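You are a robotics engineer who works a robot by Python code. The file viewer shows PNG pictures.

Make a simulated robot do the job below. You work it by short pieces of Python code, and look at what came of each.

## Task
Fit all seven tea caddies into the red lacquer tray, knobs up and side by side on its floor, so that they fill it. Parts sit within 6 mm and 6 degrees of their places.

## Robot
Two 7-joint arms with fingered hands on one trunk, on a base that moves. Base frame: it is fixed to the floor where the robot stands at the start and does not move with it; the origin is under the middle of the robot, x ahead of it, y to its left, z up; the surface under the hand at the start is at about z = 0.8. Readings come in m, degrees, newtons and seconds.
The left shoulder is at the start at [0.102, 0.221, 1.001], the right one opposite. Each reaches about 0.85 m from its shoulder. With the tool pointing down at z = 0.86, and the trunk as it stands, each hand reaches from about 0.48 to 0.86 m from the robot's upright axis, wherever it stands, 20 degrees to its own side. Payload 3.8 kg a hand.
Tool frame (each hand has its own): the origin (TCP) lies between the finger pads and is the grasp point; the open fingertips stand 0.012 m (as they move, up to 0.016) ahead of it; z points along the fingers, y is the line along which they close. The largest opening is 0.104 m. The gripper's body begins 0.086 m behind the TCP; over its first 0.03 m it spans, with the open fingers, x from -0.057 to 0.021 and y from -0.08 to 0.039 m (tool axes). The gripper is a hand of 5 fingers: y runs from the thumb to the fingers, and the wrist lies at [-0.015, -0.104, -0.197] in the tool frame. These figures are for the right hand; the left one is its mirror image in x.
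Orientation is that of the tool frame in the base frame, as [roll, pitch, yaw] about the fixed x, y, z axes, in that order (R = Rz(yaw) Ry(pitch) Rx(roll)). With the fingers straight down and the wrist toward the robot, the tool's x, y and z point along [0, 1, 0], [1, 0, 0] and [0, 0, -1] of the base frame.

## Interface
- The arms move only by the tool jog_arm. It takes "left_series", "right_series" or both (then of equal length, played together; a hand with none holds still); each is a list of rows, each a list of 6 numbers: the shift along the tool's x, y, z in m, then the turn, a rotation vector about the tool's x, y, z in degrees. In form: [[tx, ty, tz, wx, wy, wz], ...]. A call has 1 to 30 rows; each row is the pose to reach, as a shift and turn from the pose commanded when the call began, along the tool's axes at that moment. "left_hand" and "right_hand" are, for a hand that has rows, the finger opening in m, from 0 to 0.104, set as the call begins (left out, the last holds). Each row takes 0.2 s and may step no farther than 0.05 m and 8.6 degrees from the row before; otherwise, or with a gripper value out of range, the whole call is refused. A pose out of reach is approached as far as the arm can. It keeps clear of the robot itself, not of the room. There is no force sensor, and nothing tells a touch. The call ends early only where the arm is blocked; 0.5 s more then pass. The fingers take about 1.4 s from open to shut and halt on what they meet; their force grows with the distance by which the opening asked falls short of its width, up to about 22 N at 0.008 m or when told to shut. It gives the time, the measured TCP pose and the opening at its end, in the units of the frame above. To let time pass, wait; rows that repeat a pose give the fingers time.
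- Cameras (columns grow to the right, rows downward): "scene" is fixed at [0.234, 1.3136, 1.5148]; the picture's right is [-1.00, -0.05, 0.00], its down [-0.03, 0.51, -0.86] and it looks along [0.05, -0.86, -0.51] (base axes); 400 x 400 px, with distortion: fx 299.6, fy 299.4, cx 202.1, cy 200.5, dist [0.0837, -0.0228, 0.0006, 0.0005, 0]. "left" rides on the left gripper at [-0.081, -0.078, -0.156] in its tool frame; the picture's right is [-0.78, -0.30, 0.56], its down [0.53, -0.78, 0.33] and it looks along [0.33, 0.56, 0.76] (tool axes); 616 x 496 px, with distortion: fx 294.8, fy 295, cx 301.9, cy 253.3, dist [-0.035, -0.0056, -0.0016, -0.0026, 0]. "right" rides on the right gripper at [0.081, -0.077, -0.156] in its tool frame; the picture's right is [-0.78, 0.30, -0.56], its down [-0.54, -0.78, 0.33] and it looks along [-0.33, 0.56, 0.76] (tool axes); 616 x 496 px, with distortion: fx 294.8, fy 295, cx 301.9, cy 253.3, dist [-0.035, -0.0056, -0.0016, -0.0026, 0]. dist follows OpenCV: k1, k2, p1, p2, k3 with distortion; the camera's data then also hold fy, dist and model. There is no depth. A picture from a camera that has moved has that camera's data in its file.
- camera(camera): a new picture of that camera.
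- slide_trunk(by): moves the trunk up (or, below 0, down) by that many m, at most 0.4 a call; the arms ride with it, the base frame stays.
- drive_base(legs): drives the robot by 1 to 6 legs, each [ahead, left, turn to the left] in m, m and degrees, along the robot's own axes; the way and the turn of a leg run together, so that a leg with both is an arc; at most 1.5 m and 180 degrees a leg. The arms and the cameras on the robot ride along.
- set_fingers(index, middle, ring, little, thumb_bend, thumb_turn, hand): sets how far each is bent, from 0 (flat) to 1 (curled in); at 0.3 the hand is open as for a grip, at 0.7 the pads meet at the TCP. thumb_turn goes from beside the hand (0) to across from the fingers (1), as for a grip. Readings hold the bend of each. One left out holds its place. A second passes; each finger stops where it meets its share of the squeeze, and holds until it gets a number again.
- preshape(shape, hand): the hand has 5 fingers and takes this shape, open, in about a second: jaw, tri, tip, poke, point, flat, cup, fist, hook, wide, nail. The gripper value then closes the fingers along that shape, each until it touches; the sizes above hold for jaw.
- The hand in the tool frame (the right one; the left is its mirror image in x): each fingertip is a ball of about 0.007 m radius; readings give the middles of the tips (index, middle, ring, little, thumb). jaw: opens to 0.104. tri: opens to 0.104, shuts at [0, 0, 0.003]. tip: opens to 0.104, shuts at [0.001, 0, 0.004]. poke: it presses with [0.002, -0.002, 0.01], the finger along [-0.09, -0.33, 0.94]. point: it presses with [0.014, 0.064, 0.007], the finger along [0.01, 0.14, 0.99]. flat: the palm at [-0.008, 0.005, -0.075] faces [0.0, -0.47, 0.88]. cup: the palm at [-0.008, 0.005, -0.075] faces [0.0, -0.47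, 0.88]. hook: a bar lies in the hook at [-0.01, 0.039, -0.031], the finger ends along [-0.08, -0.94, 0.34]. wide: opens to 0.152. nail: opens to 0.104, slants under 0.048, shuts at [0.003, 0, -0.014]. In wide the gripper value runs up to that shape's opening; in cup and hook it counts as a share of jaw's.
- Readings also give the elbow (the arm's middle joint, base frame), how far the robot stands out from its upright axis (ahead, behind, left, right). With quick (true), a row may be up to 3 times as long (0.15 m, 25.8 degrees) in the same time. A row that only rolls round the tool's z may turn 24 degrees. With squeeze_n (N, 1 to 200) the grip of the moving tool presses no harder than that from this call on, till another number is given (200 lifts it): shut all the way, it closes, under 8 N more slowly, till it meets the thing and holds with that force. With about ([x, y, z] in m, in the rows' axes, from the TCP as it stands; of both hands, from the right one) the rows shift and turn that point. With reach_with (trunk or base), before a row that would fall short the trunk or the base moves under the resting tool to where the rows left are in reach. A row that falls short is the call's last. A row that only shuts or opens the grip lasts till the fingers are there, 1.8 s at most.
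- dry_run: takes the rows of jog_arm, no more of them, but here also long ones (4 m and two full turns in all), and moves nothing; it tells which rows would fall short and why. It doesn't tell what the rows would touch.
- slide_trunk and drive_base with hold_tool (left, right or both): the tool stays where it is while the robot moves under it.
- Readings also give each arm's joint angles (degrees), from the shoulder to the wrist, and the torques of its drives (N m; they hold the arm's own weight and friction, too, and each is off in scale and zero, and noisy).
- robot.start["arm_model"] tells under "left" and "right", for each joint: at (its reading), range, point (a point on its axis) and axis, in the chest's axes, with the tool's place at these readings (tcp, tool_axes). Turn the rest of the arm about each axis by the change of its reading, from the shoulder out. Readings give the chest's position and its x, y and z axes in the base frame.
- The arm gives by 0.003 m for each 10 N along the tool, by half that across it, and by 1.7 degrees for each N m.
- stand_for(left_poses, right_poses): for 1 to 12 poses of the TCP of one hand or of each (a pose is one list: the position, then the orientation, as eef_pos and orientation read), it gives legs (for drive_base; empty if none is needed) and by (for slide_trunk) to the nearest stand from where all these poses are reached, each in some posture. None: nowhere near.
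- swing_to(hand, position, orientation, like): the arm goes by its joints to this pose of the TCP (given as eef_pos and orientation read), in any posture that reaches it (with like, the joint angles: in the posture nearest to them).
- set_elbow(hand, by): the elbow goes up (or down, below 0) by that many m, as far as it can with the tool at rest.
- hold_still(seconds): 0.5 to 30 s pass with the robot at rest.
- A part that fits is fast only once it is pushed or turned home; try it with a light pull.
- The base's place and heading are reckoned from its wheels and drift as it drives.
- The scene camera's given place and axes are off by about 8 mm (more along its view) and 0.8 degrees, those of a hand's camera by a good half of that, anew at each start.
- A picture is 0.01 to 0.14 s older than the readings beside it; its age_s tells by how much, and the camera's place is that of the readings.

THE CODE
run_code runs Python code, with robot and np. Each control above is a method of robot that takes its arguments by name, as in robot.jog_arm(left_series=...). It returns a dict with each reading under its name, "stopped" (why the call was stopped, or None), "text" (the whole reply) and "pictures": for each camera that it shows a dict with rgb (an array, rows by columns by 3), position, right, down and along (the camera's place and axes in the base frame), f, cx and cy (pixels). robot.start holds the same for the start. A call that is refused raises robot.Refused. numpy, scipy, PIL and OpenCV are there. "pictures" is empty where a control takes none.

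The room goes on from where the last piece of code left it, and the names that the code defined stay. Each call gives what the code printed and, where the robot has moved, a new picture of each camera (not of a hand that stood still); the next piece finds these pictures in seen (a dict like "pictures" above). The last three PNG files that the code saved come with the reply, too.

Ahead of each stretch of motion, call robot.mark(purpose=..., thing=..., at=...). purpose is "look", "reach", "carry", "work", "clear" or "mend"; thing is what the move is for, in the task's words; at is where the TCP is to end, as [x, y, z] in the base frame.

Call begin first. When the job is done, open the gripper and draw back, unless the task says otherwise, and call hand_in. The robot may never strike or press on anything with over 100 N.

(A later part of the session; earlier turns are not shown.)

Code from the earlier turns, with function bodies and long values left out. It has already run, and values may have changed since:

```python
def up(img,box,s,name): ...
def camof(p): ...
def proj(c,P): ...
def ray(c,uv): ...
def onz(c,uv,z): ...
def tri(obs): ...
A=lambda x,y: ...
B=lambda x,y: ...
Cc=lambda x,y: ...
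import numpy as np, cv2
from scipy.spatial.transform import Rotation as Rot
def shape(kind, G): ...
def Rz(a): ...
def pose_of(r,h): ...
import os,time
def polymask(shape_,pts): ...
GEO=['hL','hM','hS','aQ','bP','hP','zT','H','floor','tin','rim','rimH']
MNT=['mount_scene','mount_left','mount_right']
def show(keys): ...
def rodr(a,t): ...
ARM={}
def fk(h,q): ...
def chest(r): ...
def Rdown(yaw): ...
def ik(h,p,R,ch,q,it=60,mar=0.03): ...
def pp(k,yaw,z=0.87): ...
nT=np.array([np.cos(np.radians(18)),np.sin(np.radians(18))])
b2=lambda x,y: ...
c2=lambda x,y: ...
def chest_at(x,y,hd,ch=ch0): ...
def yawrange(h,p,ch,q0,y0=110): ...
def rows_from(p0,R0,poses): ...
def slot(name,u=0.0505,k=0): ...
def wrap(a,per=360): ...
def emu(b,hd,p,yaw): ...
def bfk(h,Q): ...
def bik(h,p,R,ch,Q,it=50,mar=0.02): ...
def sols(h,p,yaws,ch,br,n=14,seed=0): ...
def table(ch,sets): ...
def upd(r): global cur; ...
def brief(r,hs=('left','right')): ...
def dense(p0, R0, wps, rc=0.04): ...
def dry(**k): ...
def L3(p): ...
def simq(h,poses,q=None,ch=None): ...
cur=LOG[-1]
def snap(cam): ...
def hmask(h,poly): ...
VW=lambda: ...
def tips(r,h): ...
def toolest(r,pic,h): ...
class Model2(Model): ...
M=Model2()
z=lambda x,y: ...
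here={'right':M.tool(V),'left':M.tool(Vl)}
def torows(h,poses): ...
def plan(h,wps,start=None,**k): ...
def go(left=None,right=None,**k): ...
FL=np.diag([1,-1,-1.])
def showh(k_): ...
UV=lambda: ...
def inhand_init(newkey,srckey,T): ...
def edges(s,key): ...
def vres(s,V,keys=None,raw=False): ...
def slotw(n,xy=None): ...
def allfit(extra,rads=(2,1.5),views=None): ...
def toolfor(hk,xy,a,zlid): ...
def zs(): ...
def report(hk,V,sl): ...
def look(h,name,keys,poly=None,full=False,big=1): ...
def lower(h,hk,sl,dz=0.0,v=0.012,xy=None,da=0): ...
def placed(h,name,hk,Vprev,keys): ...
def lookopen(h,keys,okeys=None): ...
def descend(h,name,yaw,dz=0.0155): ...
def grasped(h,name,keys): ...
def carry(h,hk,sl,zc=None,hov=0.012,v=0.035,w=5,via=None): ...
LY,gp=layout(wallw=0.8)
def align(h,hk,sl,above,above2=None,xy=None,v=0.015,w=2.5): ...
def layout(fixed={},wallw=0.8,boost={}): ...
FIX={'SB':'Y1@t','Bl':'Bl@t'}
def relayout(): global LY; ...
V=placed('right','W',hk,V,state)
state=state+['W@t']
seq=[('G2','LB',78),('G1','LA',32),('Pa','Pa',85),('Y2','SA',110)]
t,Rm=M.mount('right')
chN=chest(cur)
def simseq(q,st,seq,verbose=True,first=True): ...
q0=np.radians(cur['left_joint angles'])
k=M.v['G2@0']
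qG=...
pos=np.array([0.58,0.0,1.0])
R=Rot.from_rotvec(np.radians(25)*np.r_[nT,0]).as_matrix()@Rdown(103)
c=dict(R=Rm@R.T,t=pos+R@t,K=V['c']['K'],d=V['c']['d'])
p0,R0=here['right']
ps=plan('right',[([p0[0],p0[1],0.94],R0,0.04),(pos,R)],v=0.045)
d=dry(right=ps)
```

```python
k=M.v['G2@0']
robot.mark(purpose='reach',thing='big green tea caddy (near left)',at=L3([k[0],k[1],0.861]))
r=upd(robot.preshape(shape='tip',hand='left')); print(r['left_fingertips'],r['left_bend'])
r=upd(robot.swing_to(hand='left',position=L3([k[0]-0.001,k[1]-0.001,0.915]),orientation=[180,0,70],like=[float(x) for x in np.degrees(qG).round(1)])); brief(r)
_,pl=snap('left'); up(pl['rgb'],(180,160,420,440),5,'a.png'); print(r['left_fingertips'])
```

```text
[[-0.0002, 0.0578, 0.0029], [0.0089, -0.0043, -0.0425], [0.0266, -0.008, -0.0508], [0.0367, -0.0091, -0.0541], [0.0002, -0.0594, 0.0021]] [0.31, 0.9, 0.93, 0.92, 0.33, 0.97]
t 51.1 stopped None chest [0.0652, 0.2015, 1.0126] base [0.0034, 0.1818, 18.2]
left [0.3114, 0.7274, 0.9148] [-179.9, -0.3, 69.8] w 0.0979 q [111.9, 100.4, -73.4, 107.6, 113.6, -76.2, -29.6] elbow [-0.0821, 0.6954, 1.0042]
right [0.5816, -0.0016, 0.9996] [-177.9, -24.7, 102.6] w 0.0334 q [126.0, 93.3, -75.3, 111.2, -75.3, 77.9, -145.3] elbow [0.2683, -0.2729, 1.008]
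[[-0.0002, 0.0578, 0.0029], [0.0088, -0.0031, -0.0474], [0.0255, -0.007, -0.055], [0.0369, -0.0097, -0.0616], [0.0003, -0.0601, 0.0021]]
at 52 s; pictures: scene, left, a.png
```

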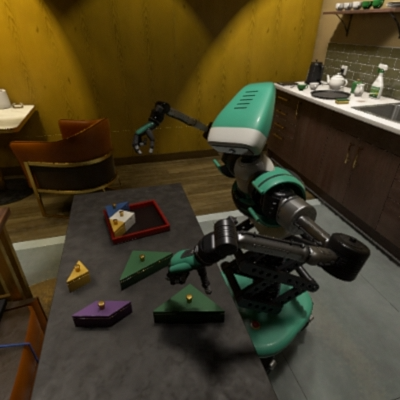

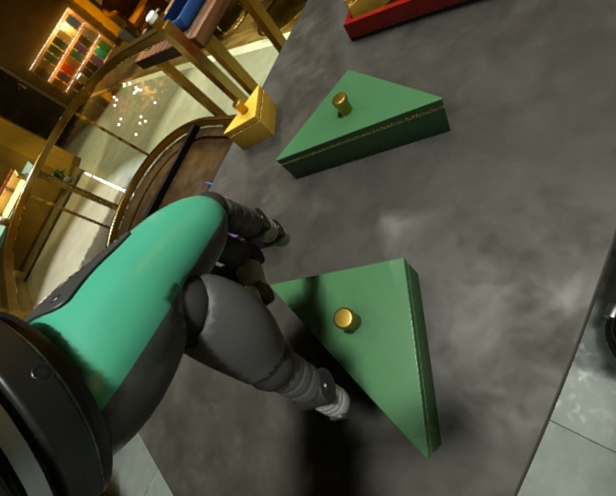

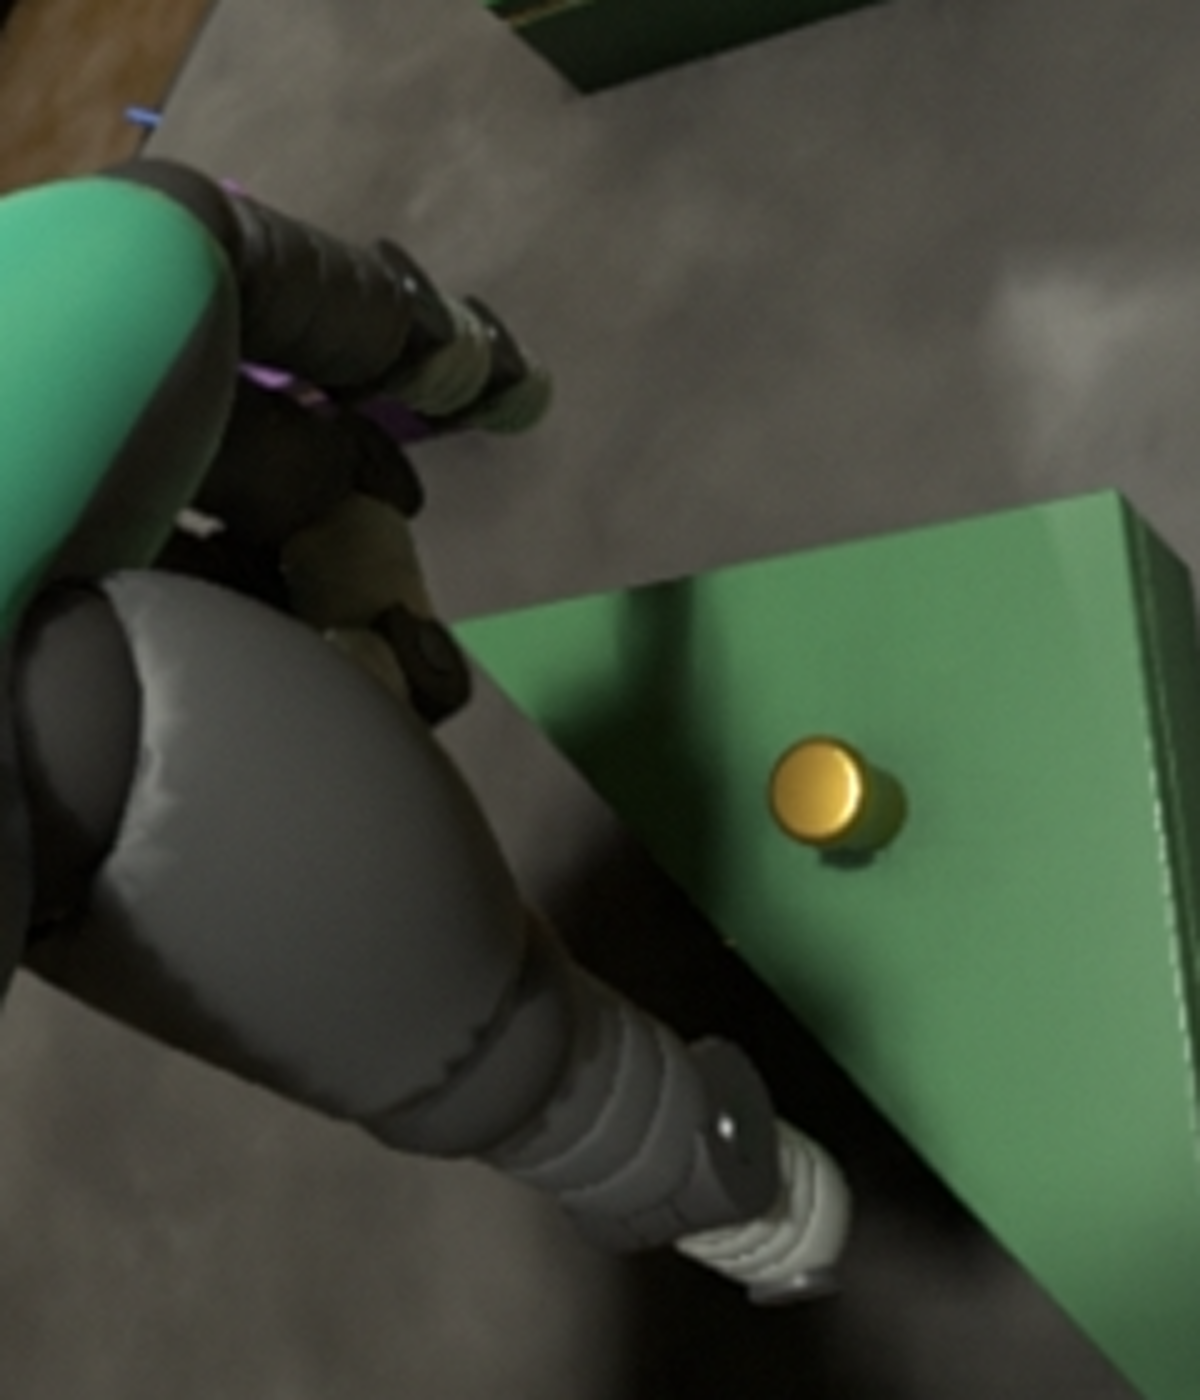

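```python
mlw=polymask((496,616),[(0,496),(0,300),(100,230),(200,185),(270,203),(295,235),(268,252),(280,300),(272,308),(292,345),(335,368),(355,400),(348,425),(300,415),(185,360),(120,440),(115,496)])
V=M.addview(pl,'left',state,cur,mask=mlw,base='base1')
zl=lambda x,y:np.array([(x+.5)/5-.5+180,(y+.5)/5-.5+160])
V['tipobs']=[(np.array(cur['left_fingertips'][0]),zl(511,392),1.5),(np.array(cur['left_fingertips'][4]),zl(785,1215),3)]
M.fit(['view%d'%V['i']],[V],rads=(5,4,3))
for V_ in M.views:
    if any('@h' in k_ for k_ in V_['keys']) and V_['i'] not in(6,7,9): V_['use']=False
t0=time.time(); allfit([],rads=(2.5,1.5)); print(time.time()-t0,len(UV()))
show(GEO+MNT+['base1','tray@0','G2@0','G1@0','view%d'%V['i']]); print(M.vres(V)[-4:])
for n_,k_ in FIX.items(): report(k_,V,n_)
here['left']=M.tool(V); print(here['left'][0])
M.draw(V,'a.png',(180,0,480,480),2.7,1.5,extra=[M.tips(V)])
```

```text
32.04699921607971 16
hL [0.1963] +- [0.0002]
hM [0.1377] +- [0.0001]
hS [0.0964] +- [0.0001]
aQ [0.0692] +- [0.0001]
bP [0.0978] +- [0.0002]
hP [0.0484] +- [0.0002]
zT [0.7995] +- [0.0007]
H [0.0451] +- [0.0002]
floor [0.0082] +- [0.0001]
tin [0.2056] +- [0.0002]
rim [0.0079] +- [0.]
rimH [0.0294] +- [0.0002]
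mount_scene [-0.0005  0.0032 -0.0002 -0.004  -0.0002  0.0046] +- [0.0028 0.0033 0.003  0.0038 0.0034 0.0033]
mount_left [ 0.0061 -0.0012  0.0069 -0.0004  0.0007  0.0009] +- [0.0012 0.0011 0.0013 0.0007 0.0006 0.001 ]
mount_right [-0.0046  0.0017  0.0033 -0.0039 -0.002   0.0054] +- [0.0009 0.0008 0.0011 0.0005 0.0005 0.0008]
base1 [ 0.001   0.001  -0.0031] +- [0.0006 0.0005 0.0009]
tray@0 [0.572  0.2956 0.4781] +- [0.0007 0.0006 0.0014]
G2@0 [ 0.3099  0.7262 -3.0788] +- [0.0011 0.0008 0.0018]
G1@0 [ 0.4785  0.5677 -2.388 ] +- [0.0009 0.0007 0.0019]
view29 [-0.0011 -0.      0.0001 -0.0008 -0.     -0.0001] +- [0.001  0.001  0.001  0.0005 0.0005 0.0005]
[ 0.8464 -0.0981  0.3449  0.1249]
Y1@t top off [-0.2  0.1] bottom off [-0.2  0.1] above seat 0.0 yaw off -0.05 tilt [0. 0.]
Bl@t top off [-0.2  0.1] bottom off [-0.2  0.1] above seat 0.0 yaw off 0.09 tilt [0. 0.]
W@t top off [-0.1  0. ] bottom off [-0.1  0. ] above seat 0.0 yaw off 0.05 tilt [0. 0.]
[0.3122 0.7281 0.9145]
at 52 s; pictures: a.png
```

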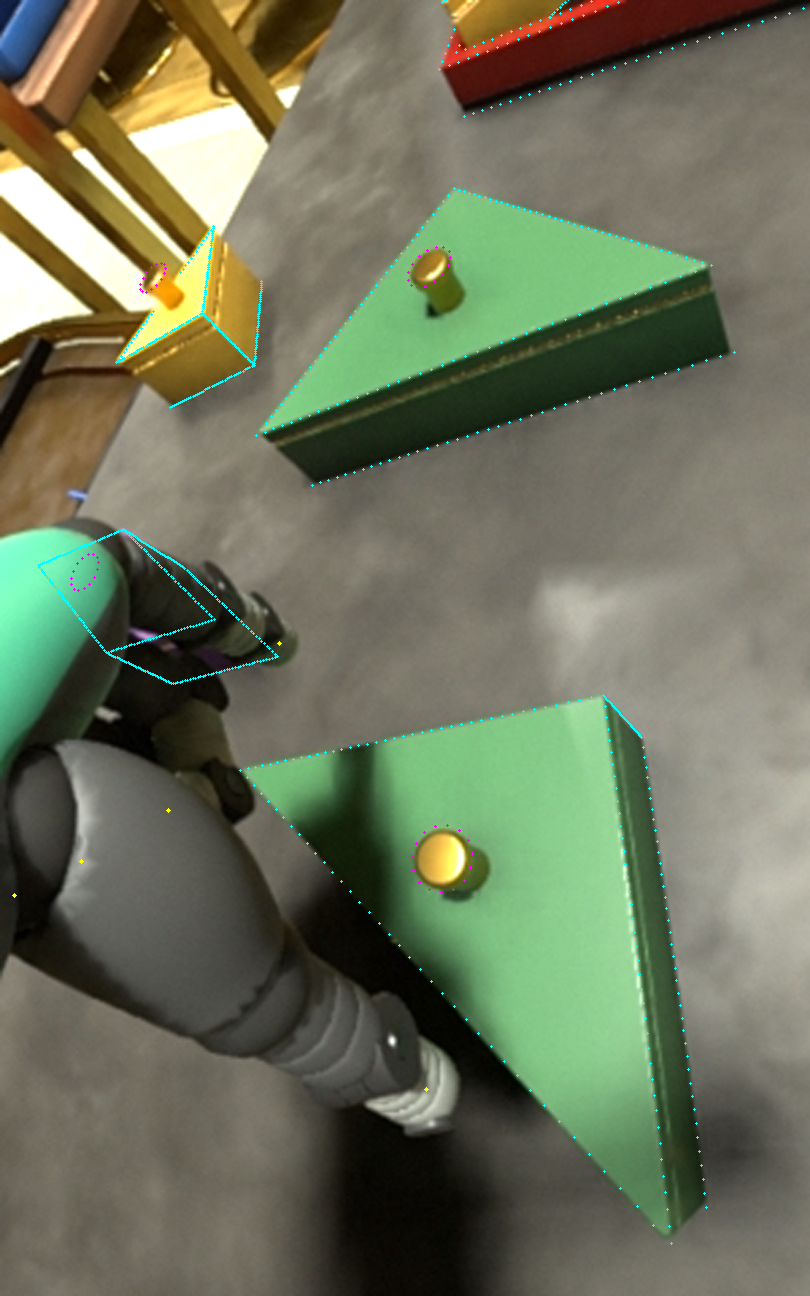

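```python
r=go(left=descend('left','G2',70,dz=0.0165),left_hand=0.034,squeeze_n=200); print(r['left_fingertips'])
OPEN_T=[(616,496),(518,496),(445,400),(432,378),(405,388),(360,408),(335,410),(318,396),(284,386),(274,352),(290,339),(312,350),(330,350),(335,320),(328,290),(315,298),(298,282),(300,258),(330,224),(385,203),(405,197),(450,210),(500,243),(560,300),(616,345)]
OPEN=OPEN_T
V=lookopen('left',state); here['left']=M.tool(V)
F=here['left'][1]@FL; print('knob in hand frame mm',(F.T@(M.frame('G2@0')[0]-here['left'][0])*1000).round(1))
M.draw(V,'a.png',(200,180,440,440),5,1.5,extra=[M.tips(V)])
```

```text
t 54.9 stopped None chest [0.0652, 0.2013, 1.0126] base [0.0034, 0.1818, 18.2]
left [0.3072, 0.7238, 0.8622] [179.9, 0.1, 70.3] w 0.036 q [107.5, 104.0, -78.6, 111.2, 113.4, -67.2, -32.7] elbow [-0.0969, 0.6847, 1.0044]
left reading - aim mm [-2.7 -2.4  1.1] deg [-0.13 -0.06  0.3 ]
[[-0.0004, 0.0189, 0.0032], [0.009, -0.0029, -0.0481], [0.0248, -0.0064, -0.0561], [0.0364, -0.0078, -0.062], [0.0002, -0.028, 0.0017]]
view [ 0.0003  0.0008  0.0001  0.0002  0.0008 -0.001 ]
knob in hand frame mm [  1.2  -0.  -16.1]
at 55 s; pictures: scene, left, a.png
```

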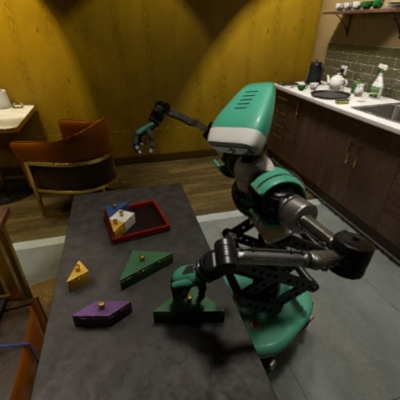

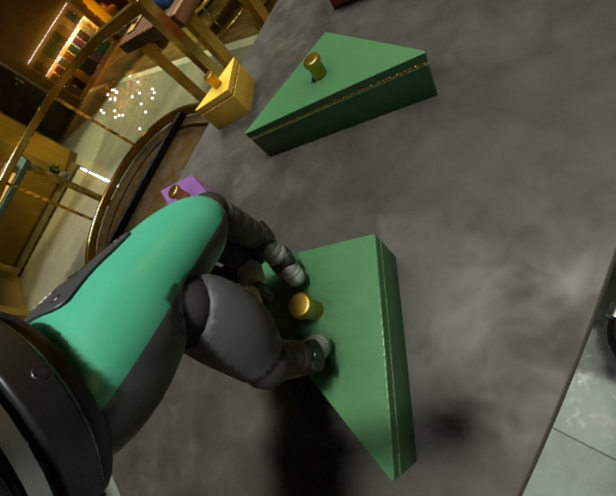

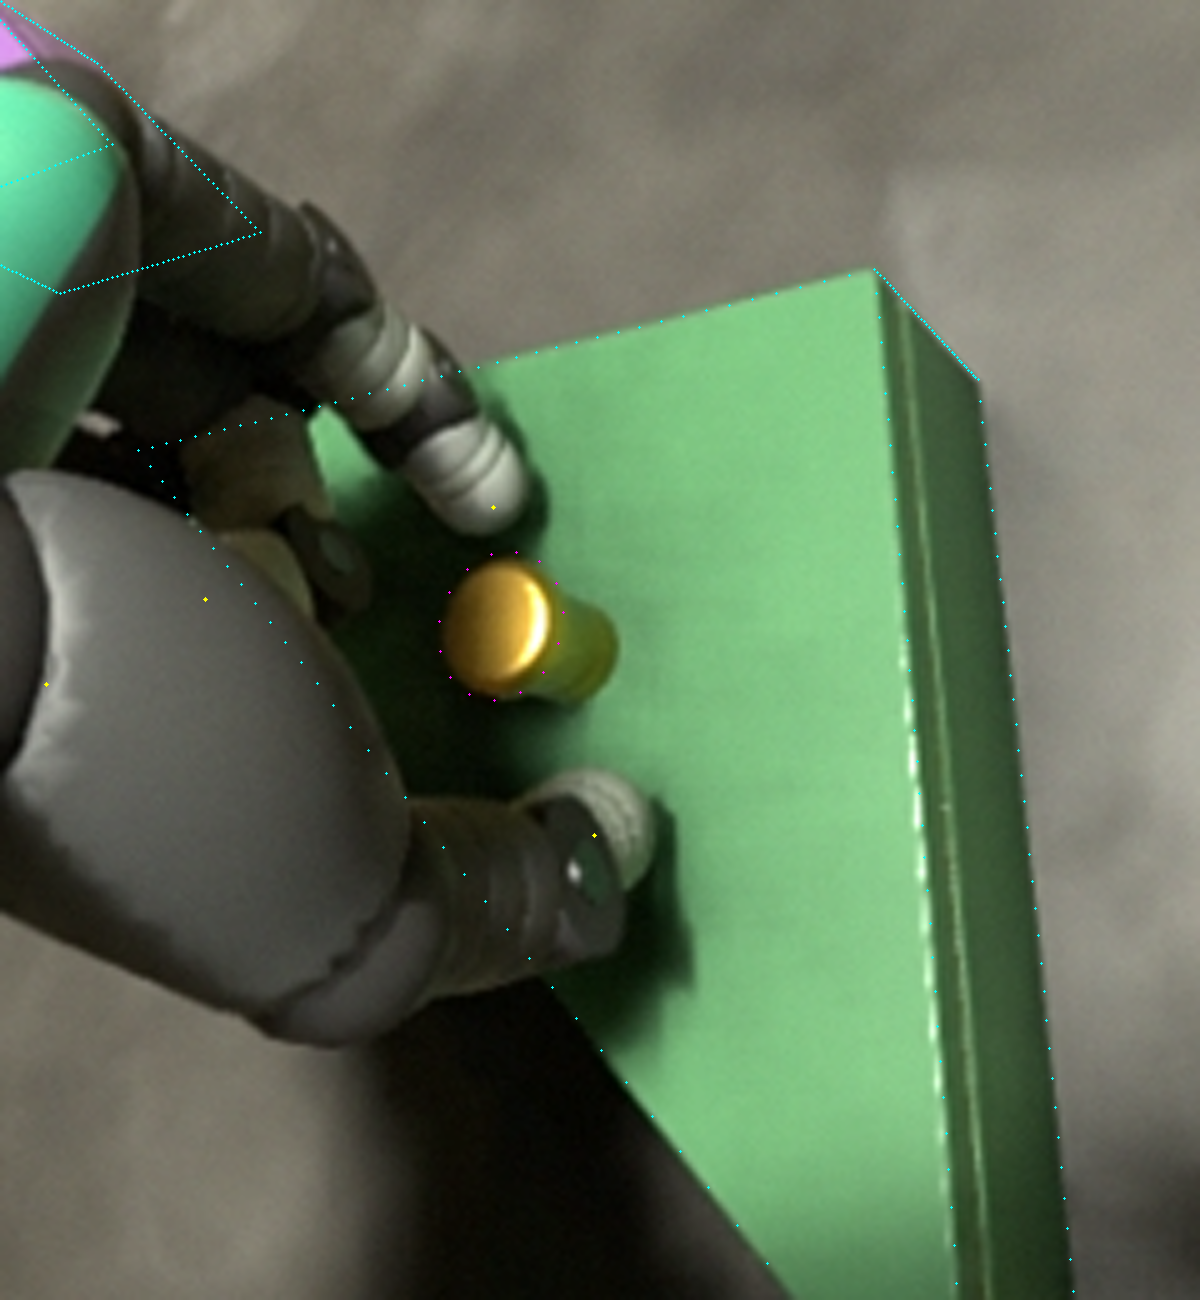

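```python
p0,R0=here['left']; T=(p0+R0[:,0]*0.0008,R0)
r=go(left=[T]*8,left_hand=0.0,squeeze_n=16); print(r['left_fingertips'],r['left_bend'])
state=[k_ for k_ in state if k_!='G2@0']
V,hk=grasped('left','G2',state)
M.draw(V,'a.png',(200,180,440,490),4,1.5,extra=[M.tips(V)])
```

```text
t 58.3 stopped None chest [0.0653, 0.2016, 1.0126] base [0.0034, 0.1818, 18.2]
left [0.3073, 0.7244, 0.8618] [179.8, 0.1, 70.3] w 0.0119 q [107.5, 103.9, -78.5, 110.9, 113.4, -67.3, -32.8] elbow [-0.0969, 0.6856, 1.0053]
left reading - aim mm [-2.5 -1.5  1.2] deg [ 0.06 -0.14  0.2 ]
[[-0.0027, 0.0112, 0.0027], [0.009, -0.0019, -0.059], [0.0256, -0.0038, -0.0664], [0.036, -0.0051, -0.0709], [-0.0015, -0.0126, 0.0016]] [0.68, 1.0, 1.0, 1.0, 0.66, 1.0]
G2@hl0 mm [ -1.1  -0.3 -14.9] deg [  1.82  -0.49 108.04] +- [0.1 0.1 0.2] [0.33 0.21 0.13]
turned -5.5
at 58 s; pictures: scene, left, a.png
```

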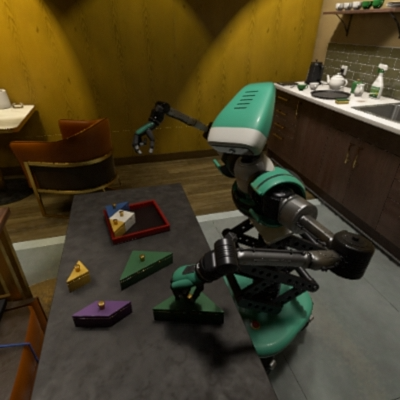

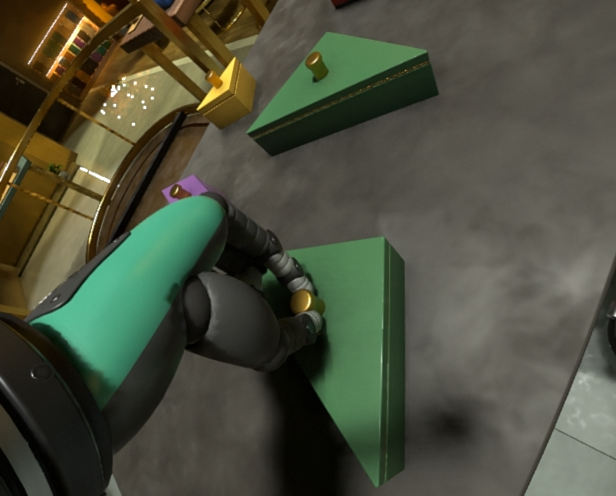

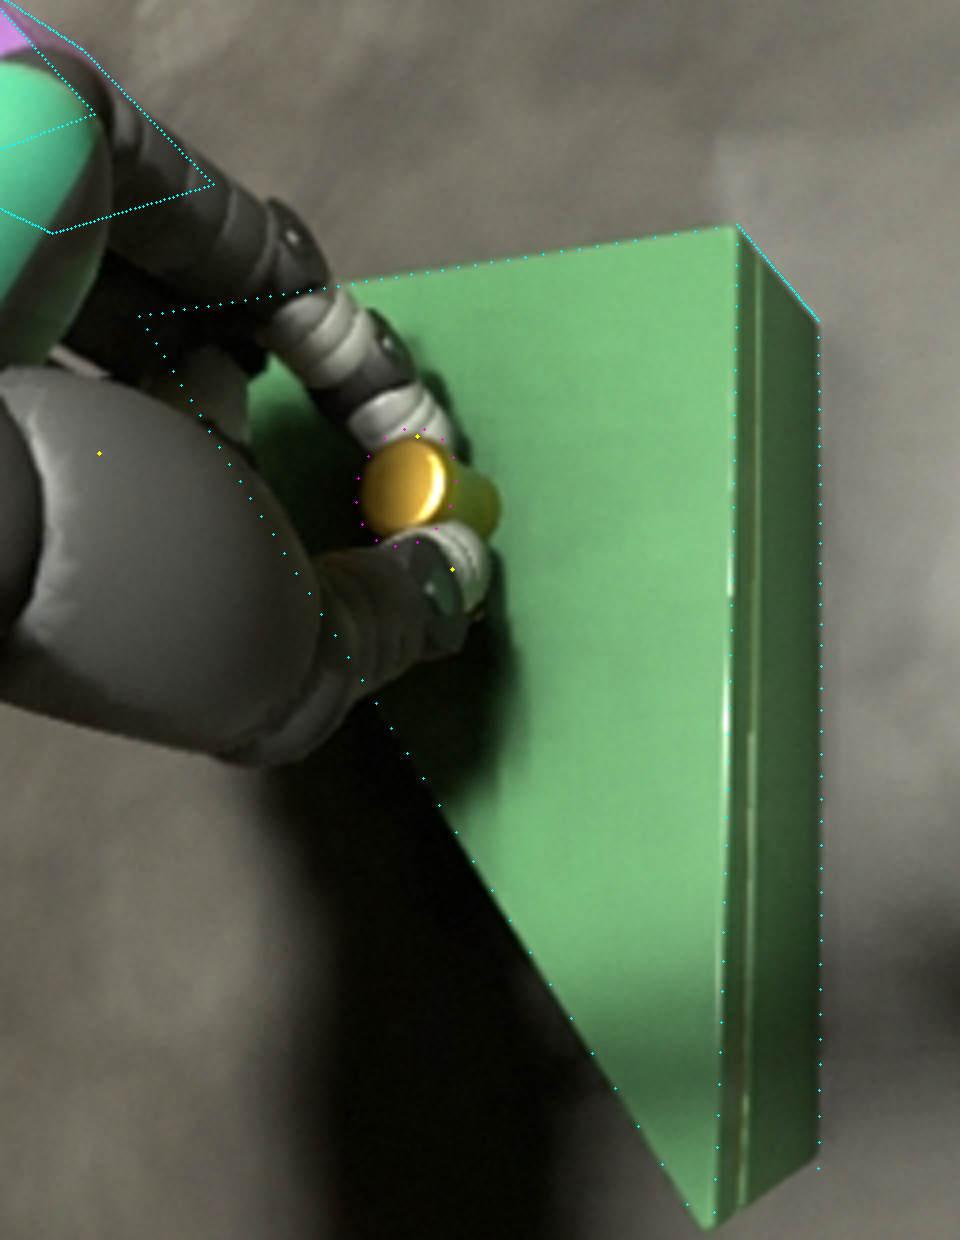

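```python
relayout(); c,a=slotw('LB')
robot.mark(purpose='carry',thing='big green tea caddy into the tray',at=L3([*c,0.868]))
p0,R0=here['left']
r=go(left=plan('left',[(p0+[0,0,0.02],R0)],v=0.012)); print(r['left_fingertips'],r['left_bend'])
V,hk=look('left','G2',state,big=2)
M.draw(V,'a.png',(200,180,440,490),4,1.5,extra=[M.tips(V)])
```

```text
from nominal {'Pa': [-2.3, -1.0], 'Bl': [1.2, 0.9], 'SA': [-0.4, 0.7], 'W': [1.4, 2.4], 'SB': [0.5, 1.0], 'LA': [-1.6, 1.5], 'LB': [-0.8, 1.6]}
{'Pa-wall': 2.4, 'Pa-wall#1': 2.6, 'Bl-wall': 2.4, 'Bl-Pa': 2.4, 'SA-Pa': 3.1, 'SA-Bl': 3.2, 'W-wall': 2.5, 'W-Bl': 2.2, 'SB-wall': 2.9, 'SB-wall#12': 3.6, 'SB-Bl': 3.7, 'SB-W': -0.0, 'LA-wall': 3.2, 'LA-wall#16': 1.9, 'LA-Pa': 2.8, 'LA-SA': 3.1, 'LB-wall#22': 1.8, 'LB-wall#23': 3.9, 'LB-SA': 3.3, 'LB-W': 2.6, 'LB-SB': 3.0, 'LB-LA': 2.4}
t 59.6 stopped None chest [0.0653, 0.2016, 1.0126] base [0.0034, 0.1818, 18.2]
left [0.309, 0.7255, 0.882] [179.8, 0.1, 70.3] w 0.0119 q [108.3, 103.0, -75.8, 110.0, 113.8, -70.4, -31.4] elbow [-0.0973, 0.6864, 1.0053]
left reading - aim mm [-0.8 -0.4  1.4] deg [ 0.06 -0.14  0.2 ]
[[-0.0027, 0.0112, 0.0027], [0.009, -0.0019, -0.059], [0.0248, -0.0038, -0.0648], [0.036, -0.0051, -0.0709], [-0.0015, -0.0126, 0.0016]] [0.68, 1.0, 1.0, 1.0, 0.66, 1.0]
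G2@hl1 mm [ -1.7  -0.3 -14.8] deg [  1.97  -0.19 111.15] +- [0.1 0.1 0.2] [0.36 0.24 0.14]
res 355 0.069 163 0.099 view [-0.0006  0.0009  0.0005  0.0001 -0.0005 -0.0006]
at 60 s; pictures: scene, left, a.png
```

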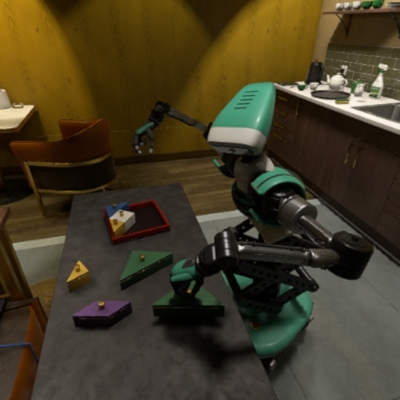

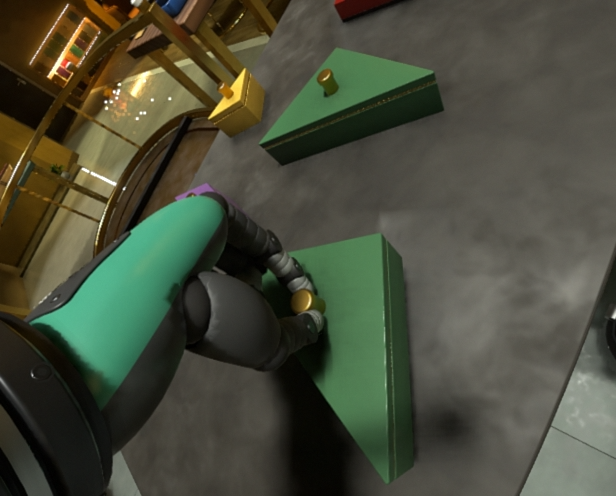

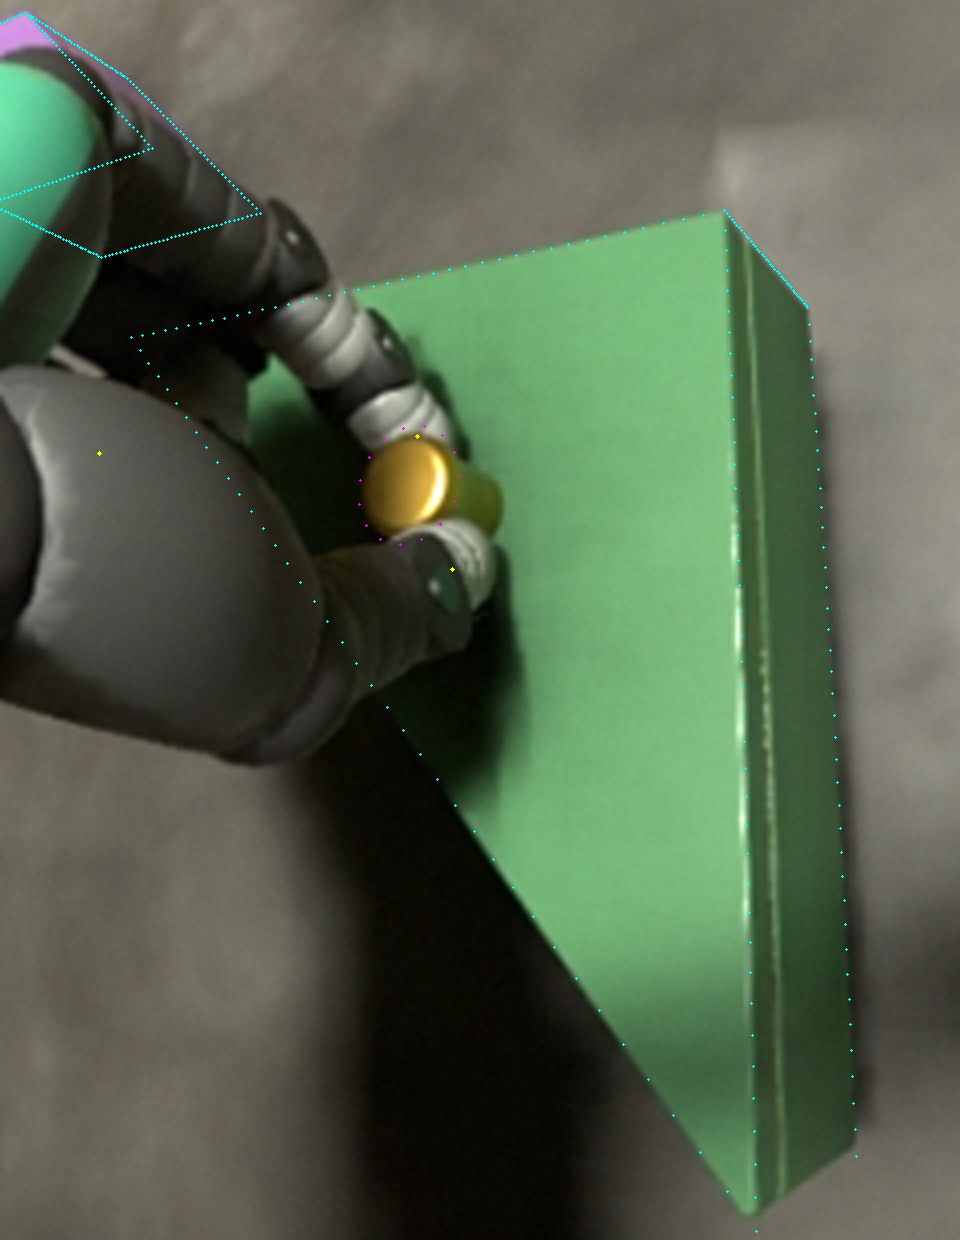

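```python
ps,at=carry('left',hk,'LB',zc=0.948,hov=0.011,v=0.04,w=4); d=dry(left=ps); print(len(ps)); o,_=simq('left',ps); print(o[-1],min(x[2][2] for x in o))
if 'every row' in d['text']:
    r=go(left=ps); print(r['left_fingertips'])
    V,hk=look('left','G2',state,big=2); report(hk,V,'LB')
    M.draw(V,'a.png',(130,100,616,496),2.7,1.5,extra=[M.tips(V)])
```

```text
every row is in reach
left fingertips at the last pose, as now bent (base frame): [[0.549, 0.356, 0.921], [0.533, 0.366, 0.983], [0.529, 0.382, 0.988], [0.526, 0.393, 0.994], [0.526, 0.355, 0.921]]
18
(True, array([117.,  31., -79., 107.,  66., -85.,  64.]), array([0.243, 0.624, 1.042])) 1.007
t 64.2 stopped None chest [0.0632, 0.2005, 1.0144] base [0.0034, 0.1817, 18.2]
left [0.5373, 0.3567, 0.9232] [178.3, 0.4, 96.5] w 0.0118 q [118.5, 31.3, -81.1, 107.5, 67.2, -83.8, 65.1] elbow [0.2374, 0.6233, 1.0526]
left reading - aim mm [-1.6 -0.8 -0.4] deg [-0.23  0.25  0.26]
[[-0.0027, 0.0112, 0.0027], [0.009, -0.0019, -0.059], [0.0248, -0.0038, -0.0648], [0.036, -0.0051, -0.0709], [-0.0026, -0.012, 0.0024]]
G2@hl2 mm [ -1.9  -0.2 -14.1] deg [  2.65   0.07 115.44] +- [0.1 0.1 0.2] [0.51 0.25 0.18]
res 756 0.083 182 0.075 view [ 0.0012 -0.0006  0.0007  0.0006 -0.0013 -0.0006]
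G2@hl2 top off [-1.  -1.5] bottom off [-1.8 -1.6] above seat 55.7 yaw off 4.39 tilt [0.95 0.1 ]
at 64 s; pictures: scene, left, a.png
```

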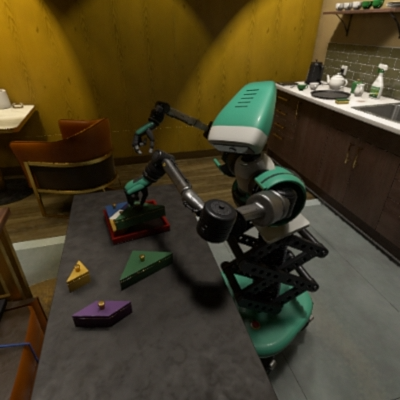

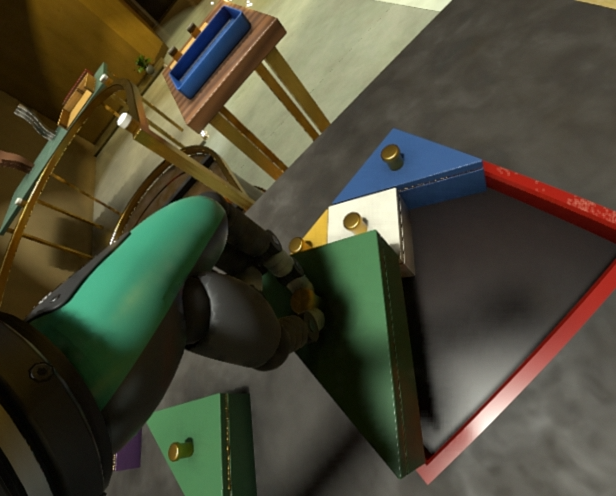

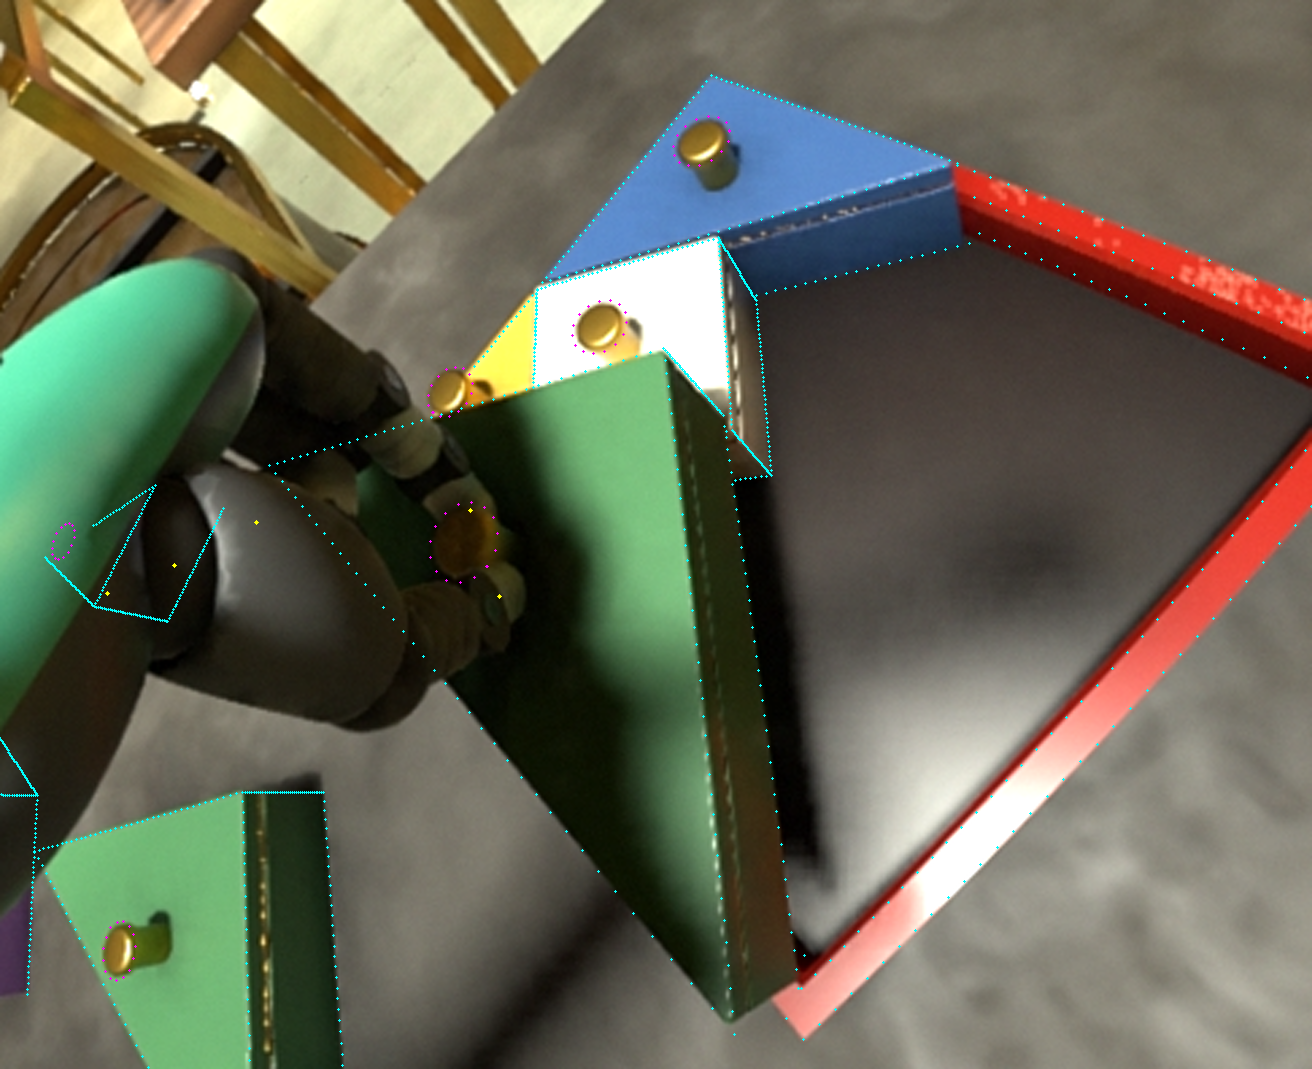

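```python
r=go(left=align('left',hk,'LB',0.051,0.029,xy=LY['LB']+[-0.0025,0],v=0.015,w=2.5)); print(r['left_fingertips'])
V,hk=look('left','G2',state); report(hk,V,'LB')
M.draw(V,'a.png',(130,100,616,496),2.7,1.5,extra=[M.tips(V)])
def clear(hk,V,keys):
    # smallest gaps (mm) between the held caddy's top/bottom outline and walls / placed caddies
    t=M.v[M.traykey]; Rt=Rz(t[2]); o=np.array([t[0],t[1],0]); top,bot,_,_=M.prism(hk,V); out={}
    for nm,P in(('bot',bot),('top',top)):
        q=((P-o)@Rt)[:,:2]; a=M.v['tin'][0]/2; g={'+u':a-q[:,0].max(),'-u':a+q[:,0].min(),'+v':a-q[:,1].max(),'-v':a+q[:,1].min()}
        for k_ in keys:
            if '@t' not in k_: continue
            w=((M.prism(k_,V)[0]-o)@Rt)[:,:2]; best=-1
            for A_,B_ in((q,w),(w,q)):
                for i in range(len(A_)):
                    e=A_[(i+1)%len(A_)]-A_[i]; n=np.array([e[1],-e[0]])/np.linalg.norm(e); best=max(best,((B_-A_[i])@n).min())
            g[k_[:2]]=best
        out[nm]={k_:round(float(v*1000),1) for k_,v in g.items() if v<0.008}
    print('gaps',out,'lowest point above seat',round((bot[:,2].min()-zs()['seat']+zs()['H'])*1000,1))
clear(hk,V,state)
```

```text
t 65.7 stopped None chest [0.0655, 0.2012, 1.0125] base [0.0035, 0.1818, 18.2]
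left [0.5366, 0.3581, 0.896] [177.2, -0.2, 92.1] w 0.0118 q [117.4, 33.8, -83.6, 110.4, 65.2, -78.8, 62.8] elbow [0.2334, 0.6329, 1.041]
left reading - aim mm [-0.2  1.5  0.1] deg [ 0.13 -0.14  0.14]
[[-0.0027, 0.0112, 0.0027], [0.009, -0.0019, -0.059], [0.0248, -0.0038, -0.0648], [0.036, -0.0051, -0.0709], [-0.0026, -0.012, 0.0024]]
G2@hl3 mm [ -2.   -0.2 -14.1] deg [  2.79   0.3  115.29] +- [0.1 0.1 0.2] [0.47 0.24 0.16]
res 750 0.093 159 0.079 view [-0.0002 -0.0014  0.0015  0.0004 -0.0009  0.0006]
G2@hl3 top off [-0.8 -0.2] bottom off [-0.7 -0.3] above seat 29.6 yaw off -0.13 tilt [-0.04  0.19]
gaps {'bot': {'+u': 6.1, '-u': 3.2, '+v': 1.9, 'Y1': 3.2, 'W@': 2.8}, 'top': {'+u': 6.1, '-u': 3.2, '+v': 1.7, 'Y1': 3.3, 'W@': 3.0}} lowest point above seat 29.4
at 66 s; pictures: scene, left, a.png
```

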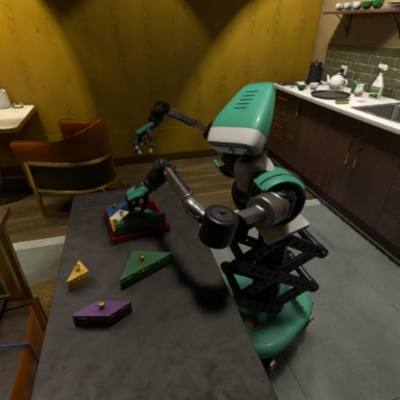

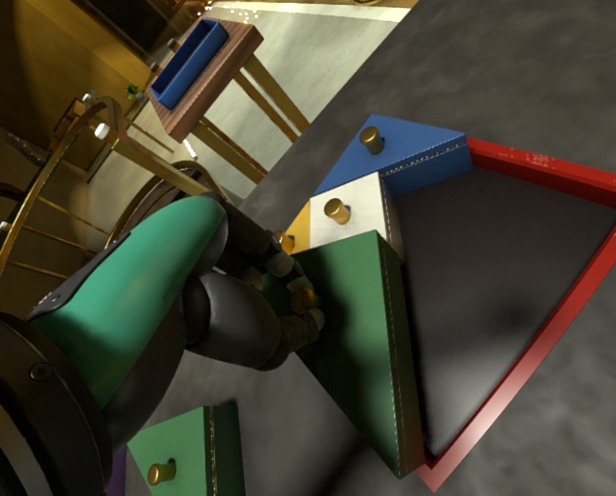

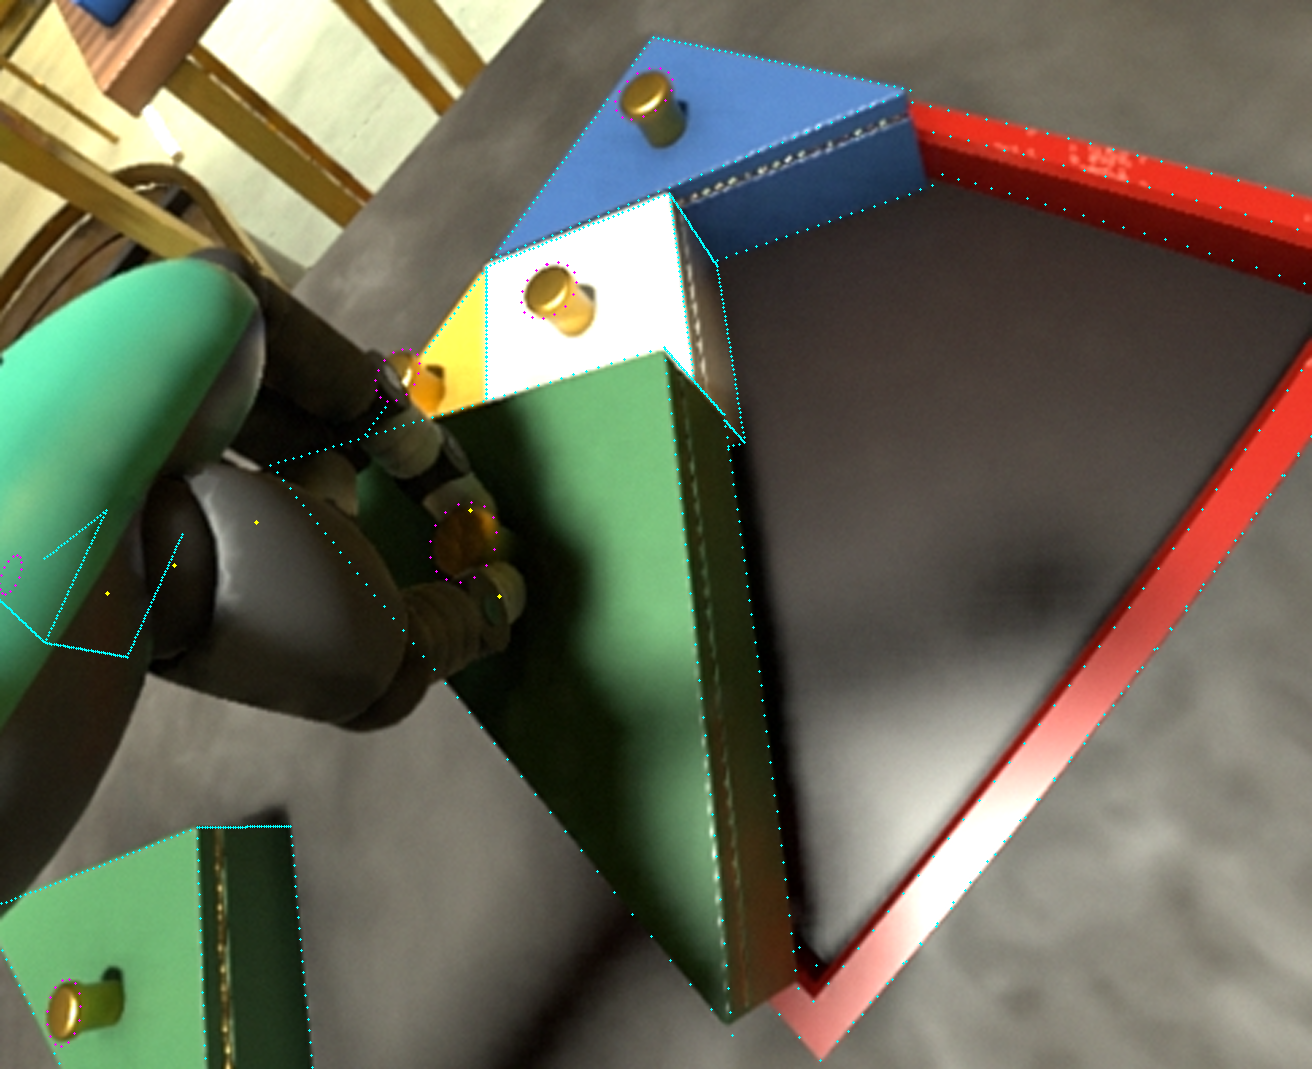

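```python
r=go(left=align('left',hk,'LB',0.026,0.0005,xy=LY['LB']+[-0.0006,-0.0005],v=0.010,w=1.5)); print(r['left_fingertips'])
V,hk=look('left','G2',state); report(hk,V,'LB'); clear(hk,V,state)
M.draw(V,'a.png',(130,100,616,496),2.7,1.5,extra=[M.tips(V)])
```

```text
t 67.0 stopped None chest [0.066, 0.2004, 1.012] base [0.0035, 0.1817, 18.2]
left [0.5377, 0.3553, 0.8736] [177.2, -0.4, 92.2] w 0.0123 q [114.9, 33.8, -85.0, 111.4, 61.9, -77.6, 64.2] elbow [0.2344, 0.6357, 1.028]
left reading - aim mm [-0.9 -1.8  6.3] deg [ 0.1  -0.01  0.09]
[[-0.0033, 0.0128, 0.0037], [0.009, -0.0019, -0.059], [0.0248, -0.0038, -0.0648], [0.036, -0.0051, -0.0709], [-0.0025, -0.0095, 0.0016]]
G2@hl4 mm [ -2.1   1.1 -13.8] deg [  4.09   6.32 112.83] +- [0.1 0.2 0.2] [0.53 0.4  0.26]
res 747 0.102 159 0.142 view [-0.003  -0.0039  0.0004 -0.0002 -0.0002 -0.0003]
G2@hl4 top off [-2.6 -1.3] bottom off [-5.4 -5.3] above seat 6.1 yaw off -2.86 tilt [3.55 5.08]
gaps {'bot': {'-u': 0.2, '+v': 2.4, 'Y1': -1.3, 'W@': 1.0}, 'top': {'+u': 6.9, '-u': 3.0, '+v': -1.6, 'Y1': -0.4, 'W@': 2.1}} lowest point above seat -2.3
at 67 s; pictures: scene, left, a.png
```

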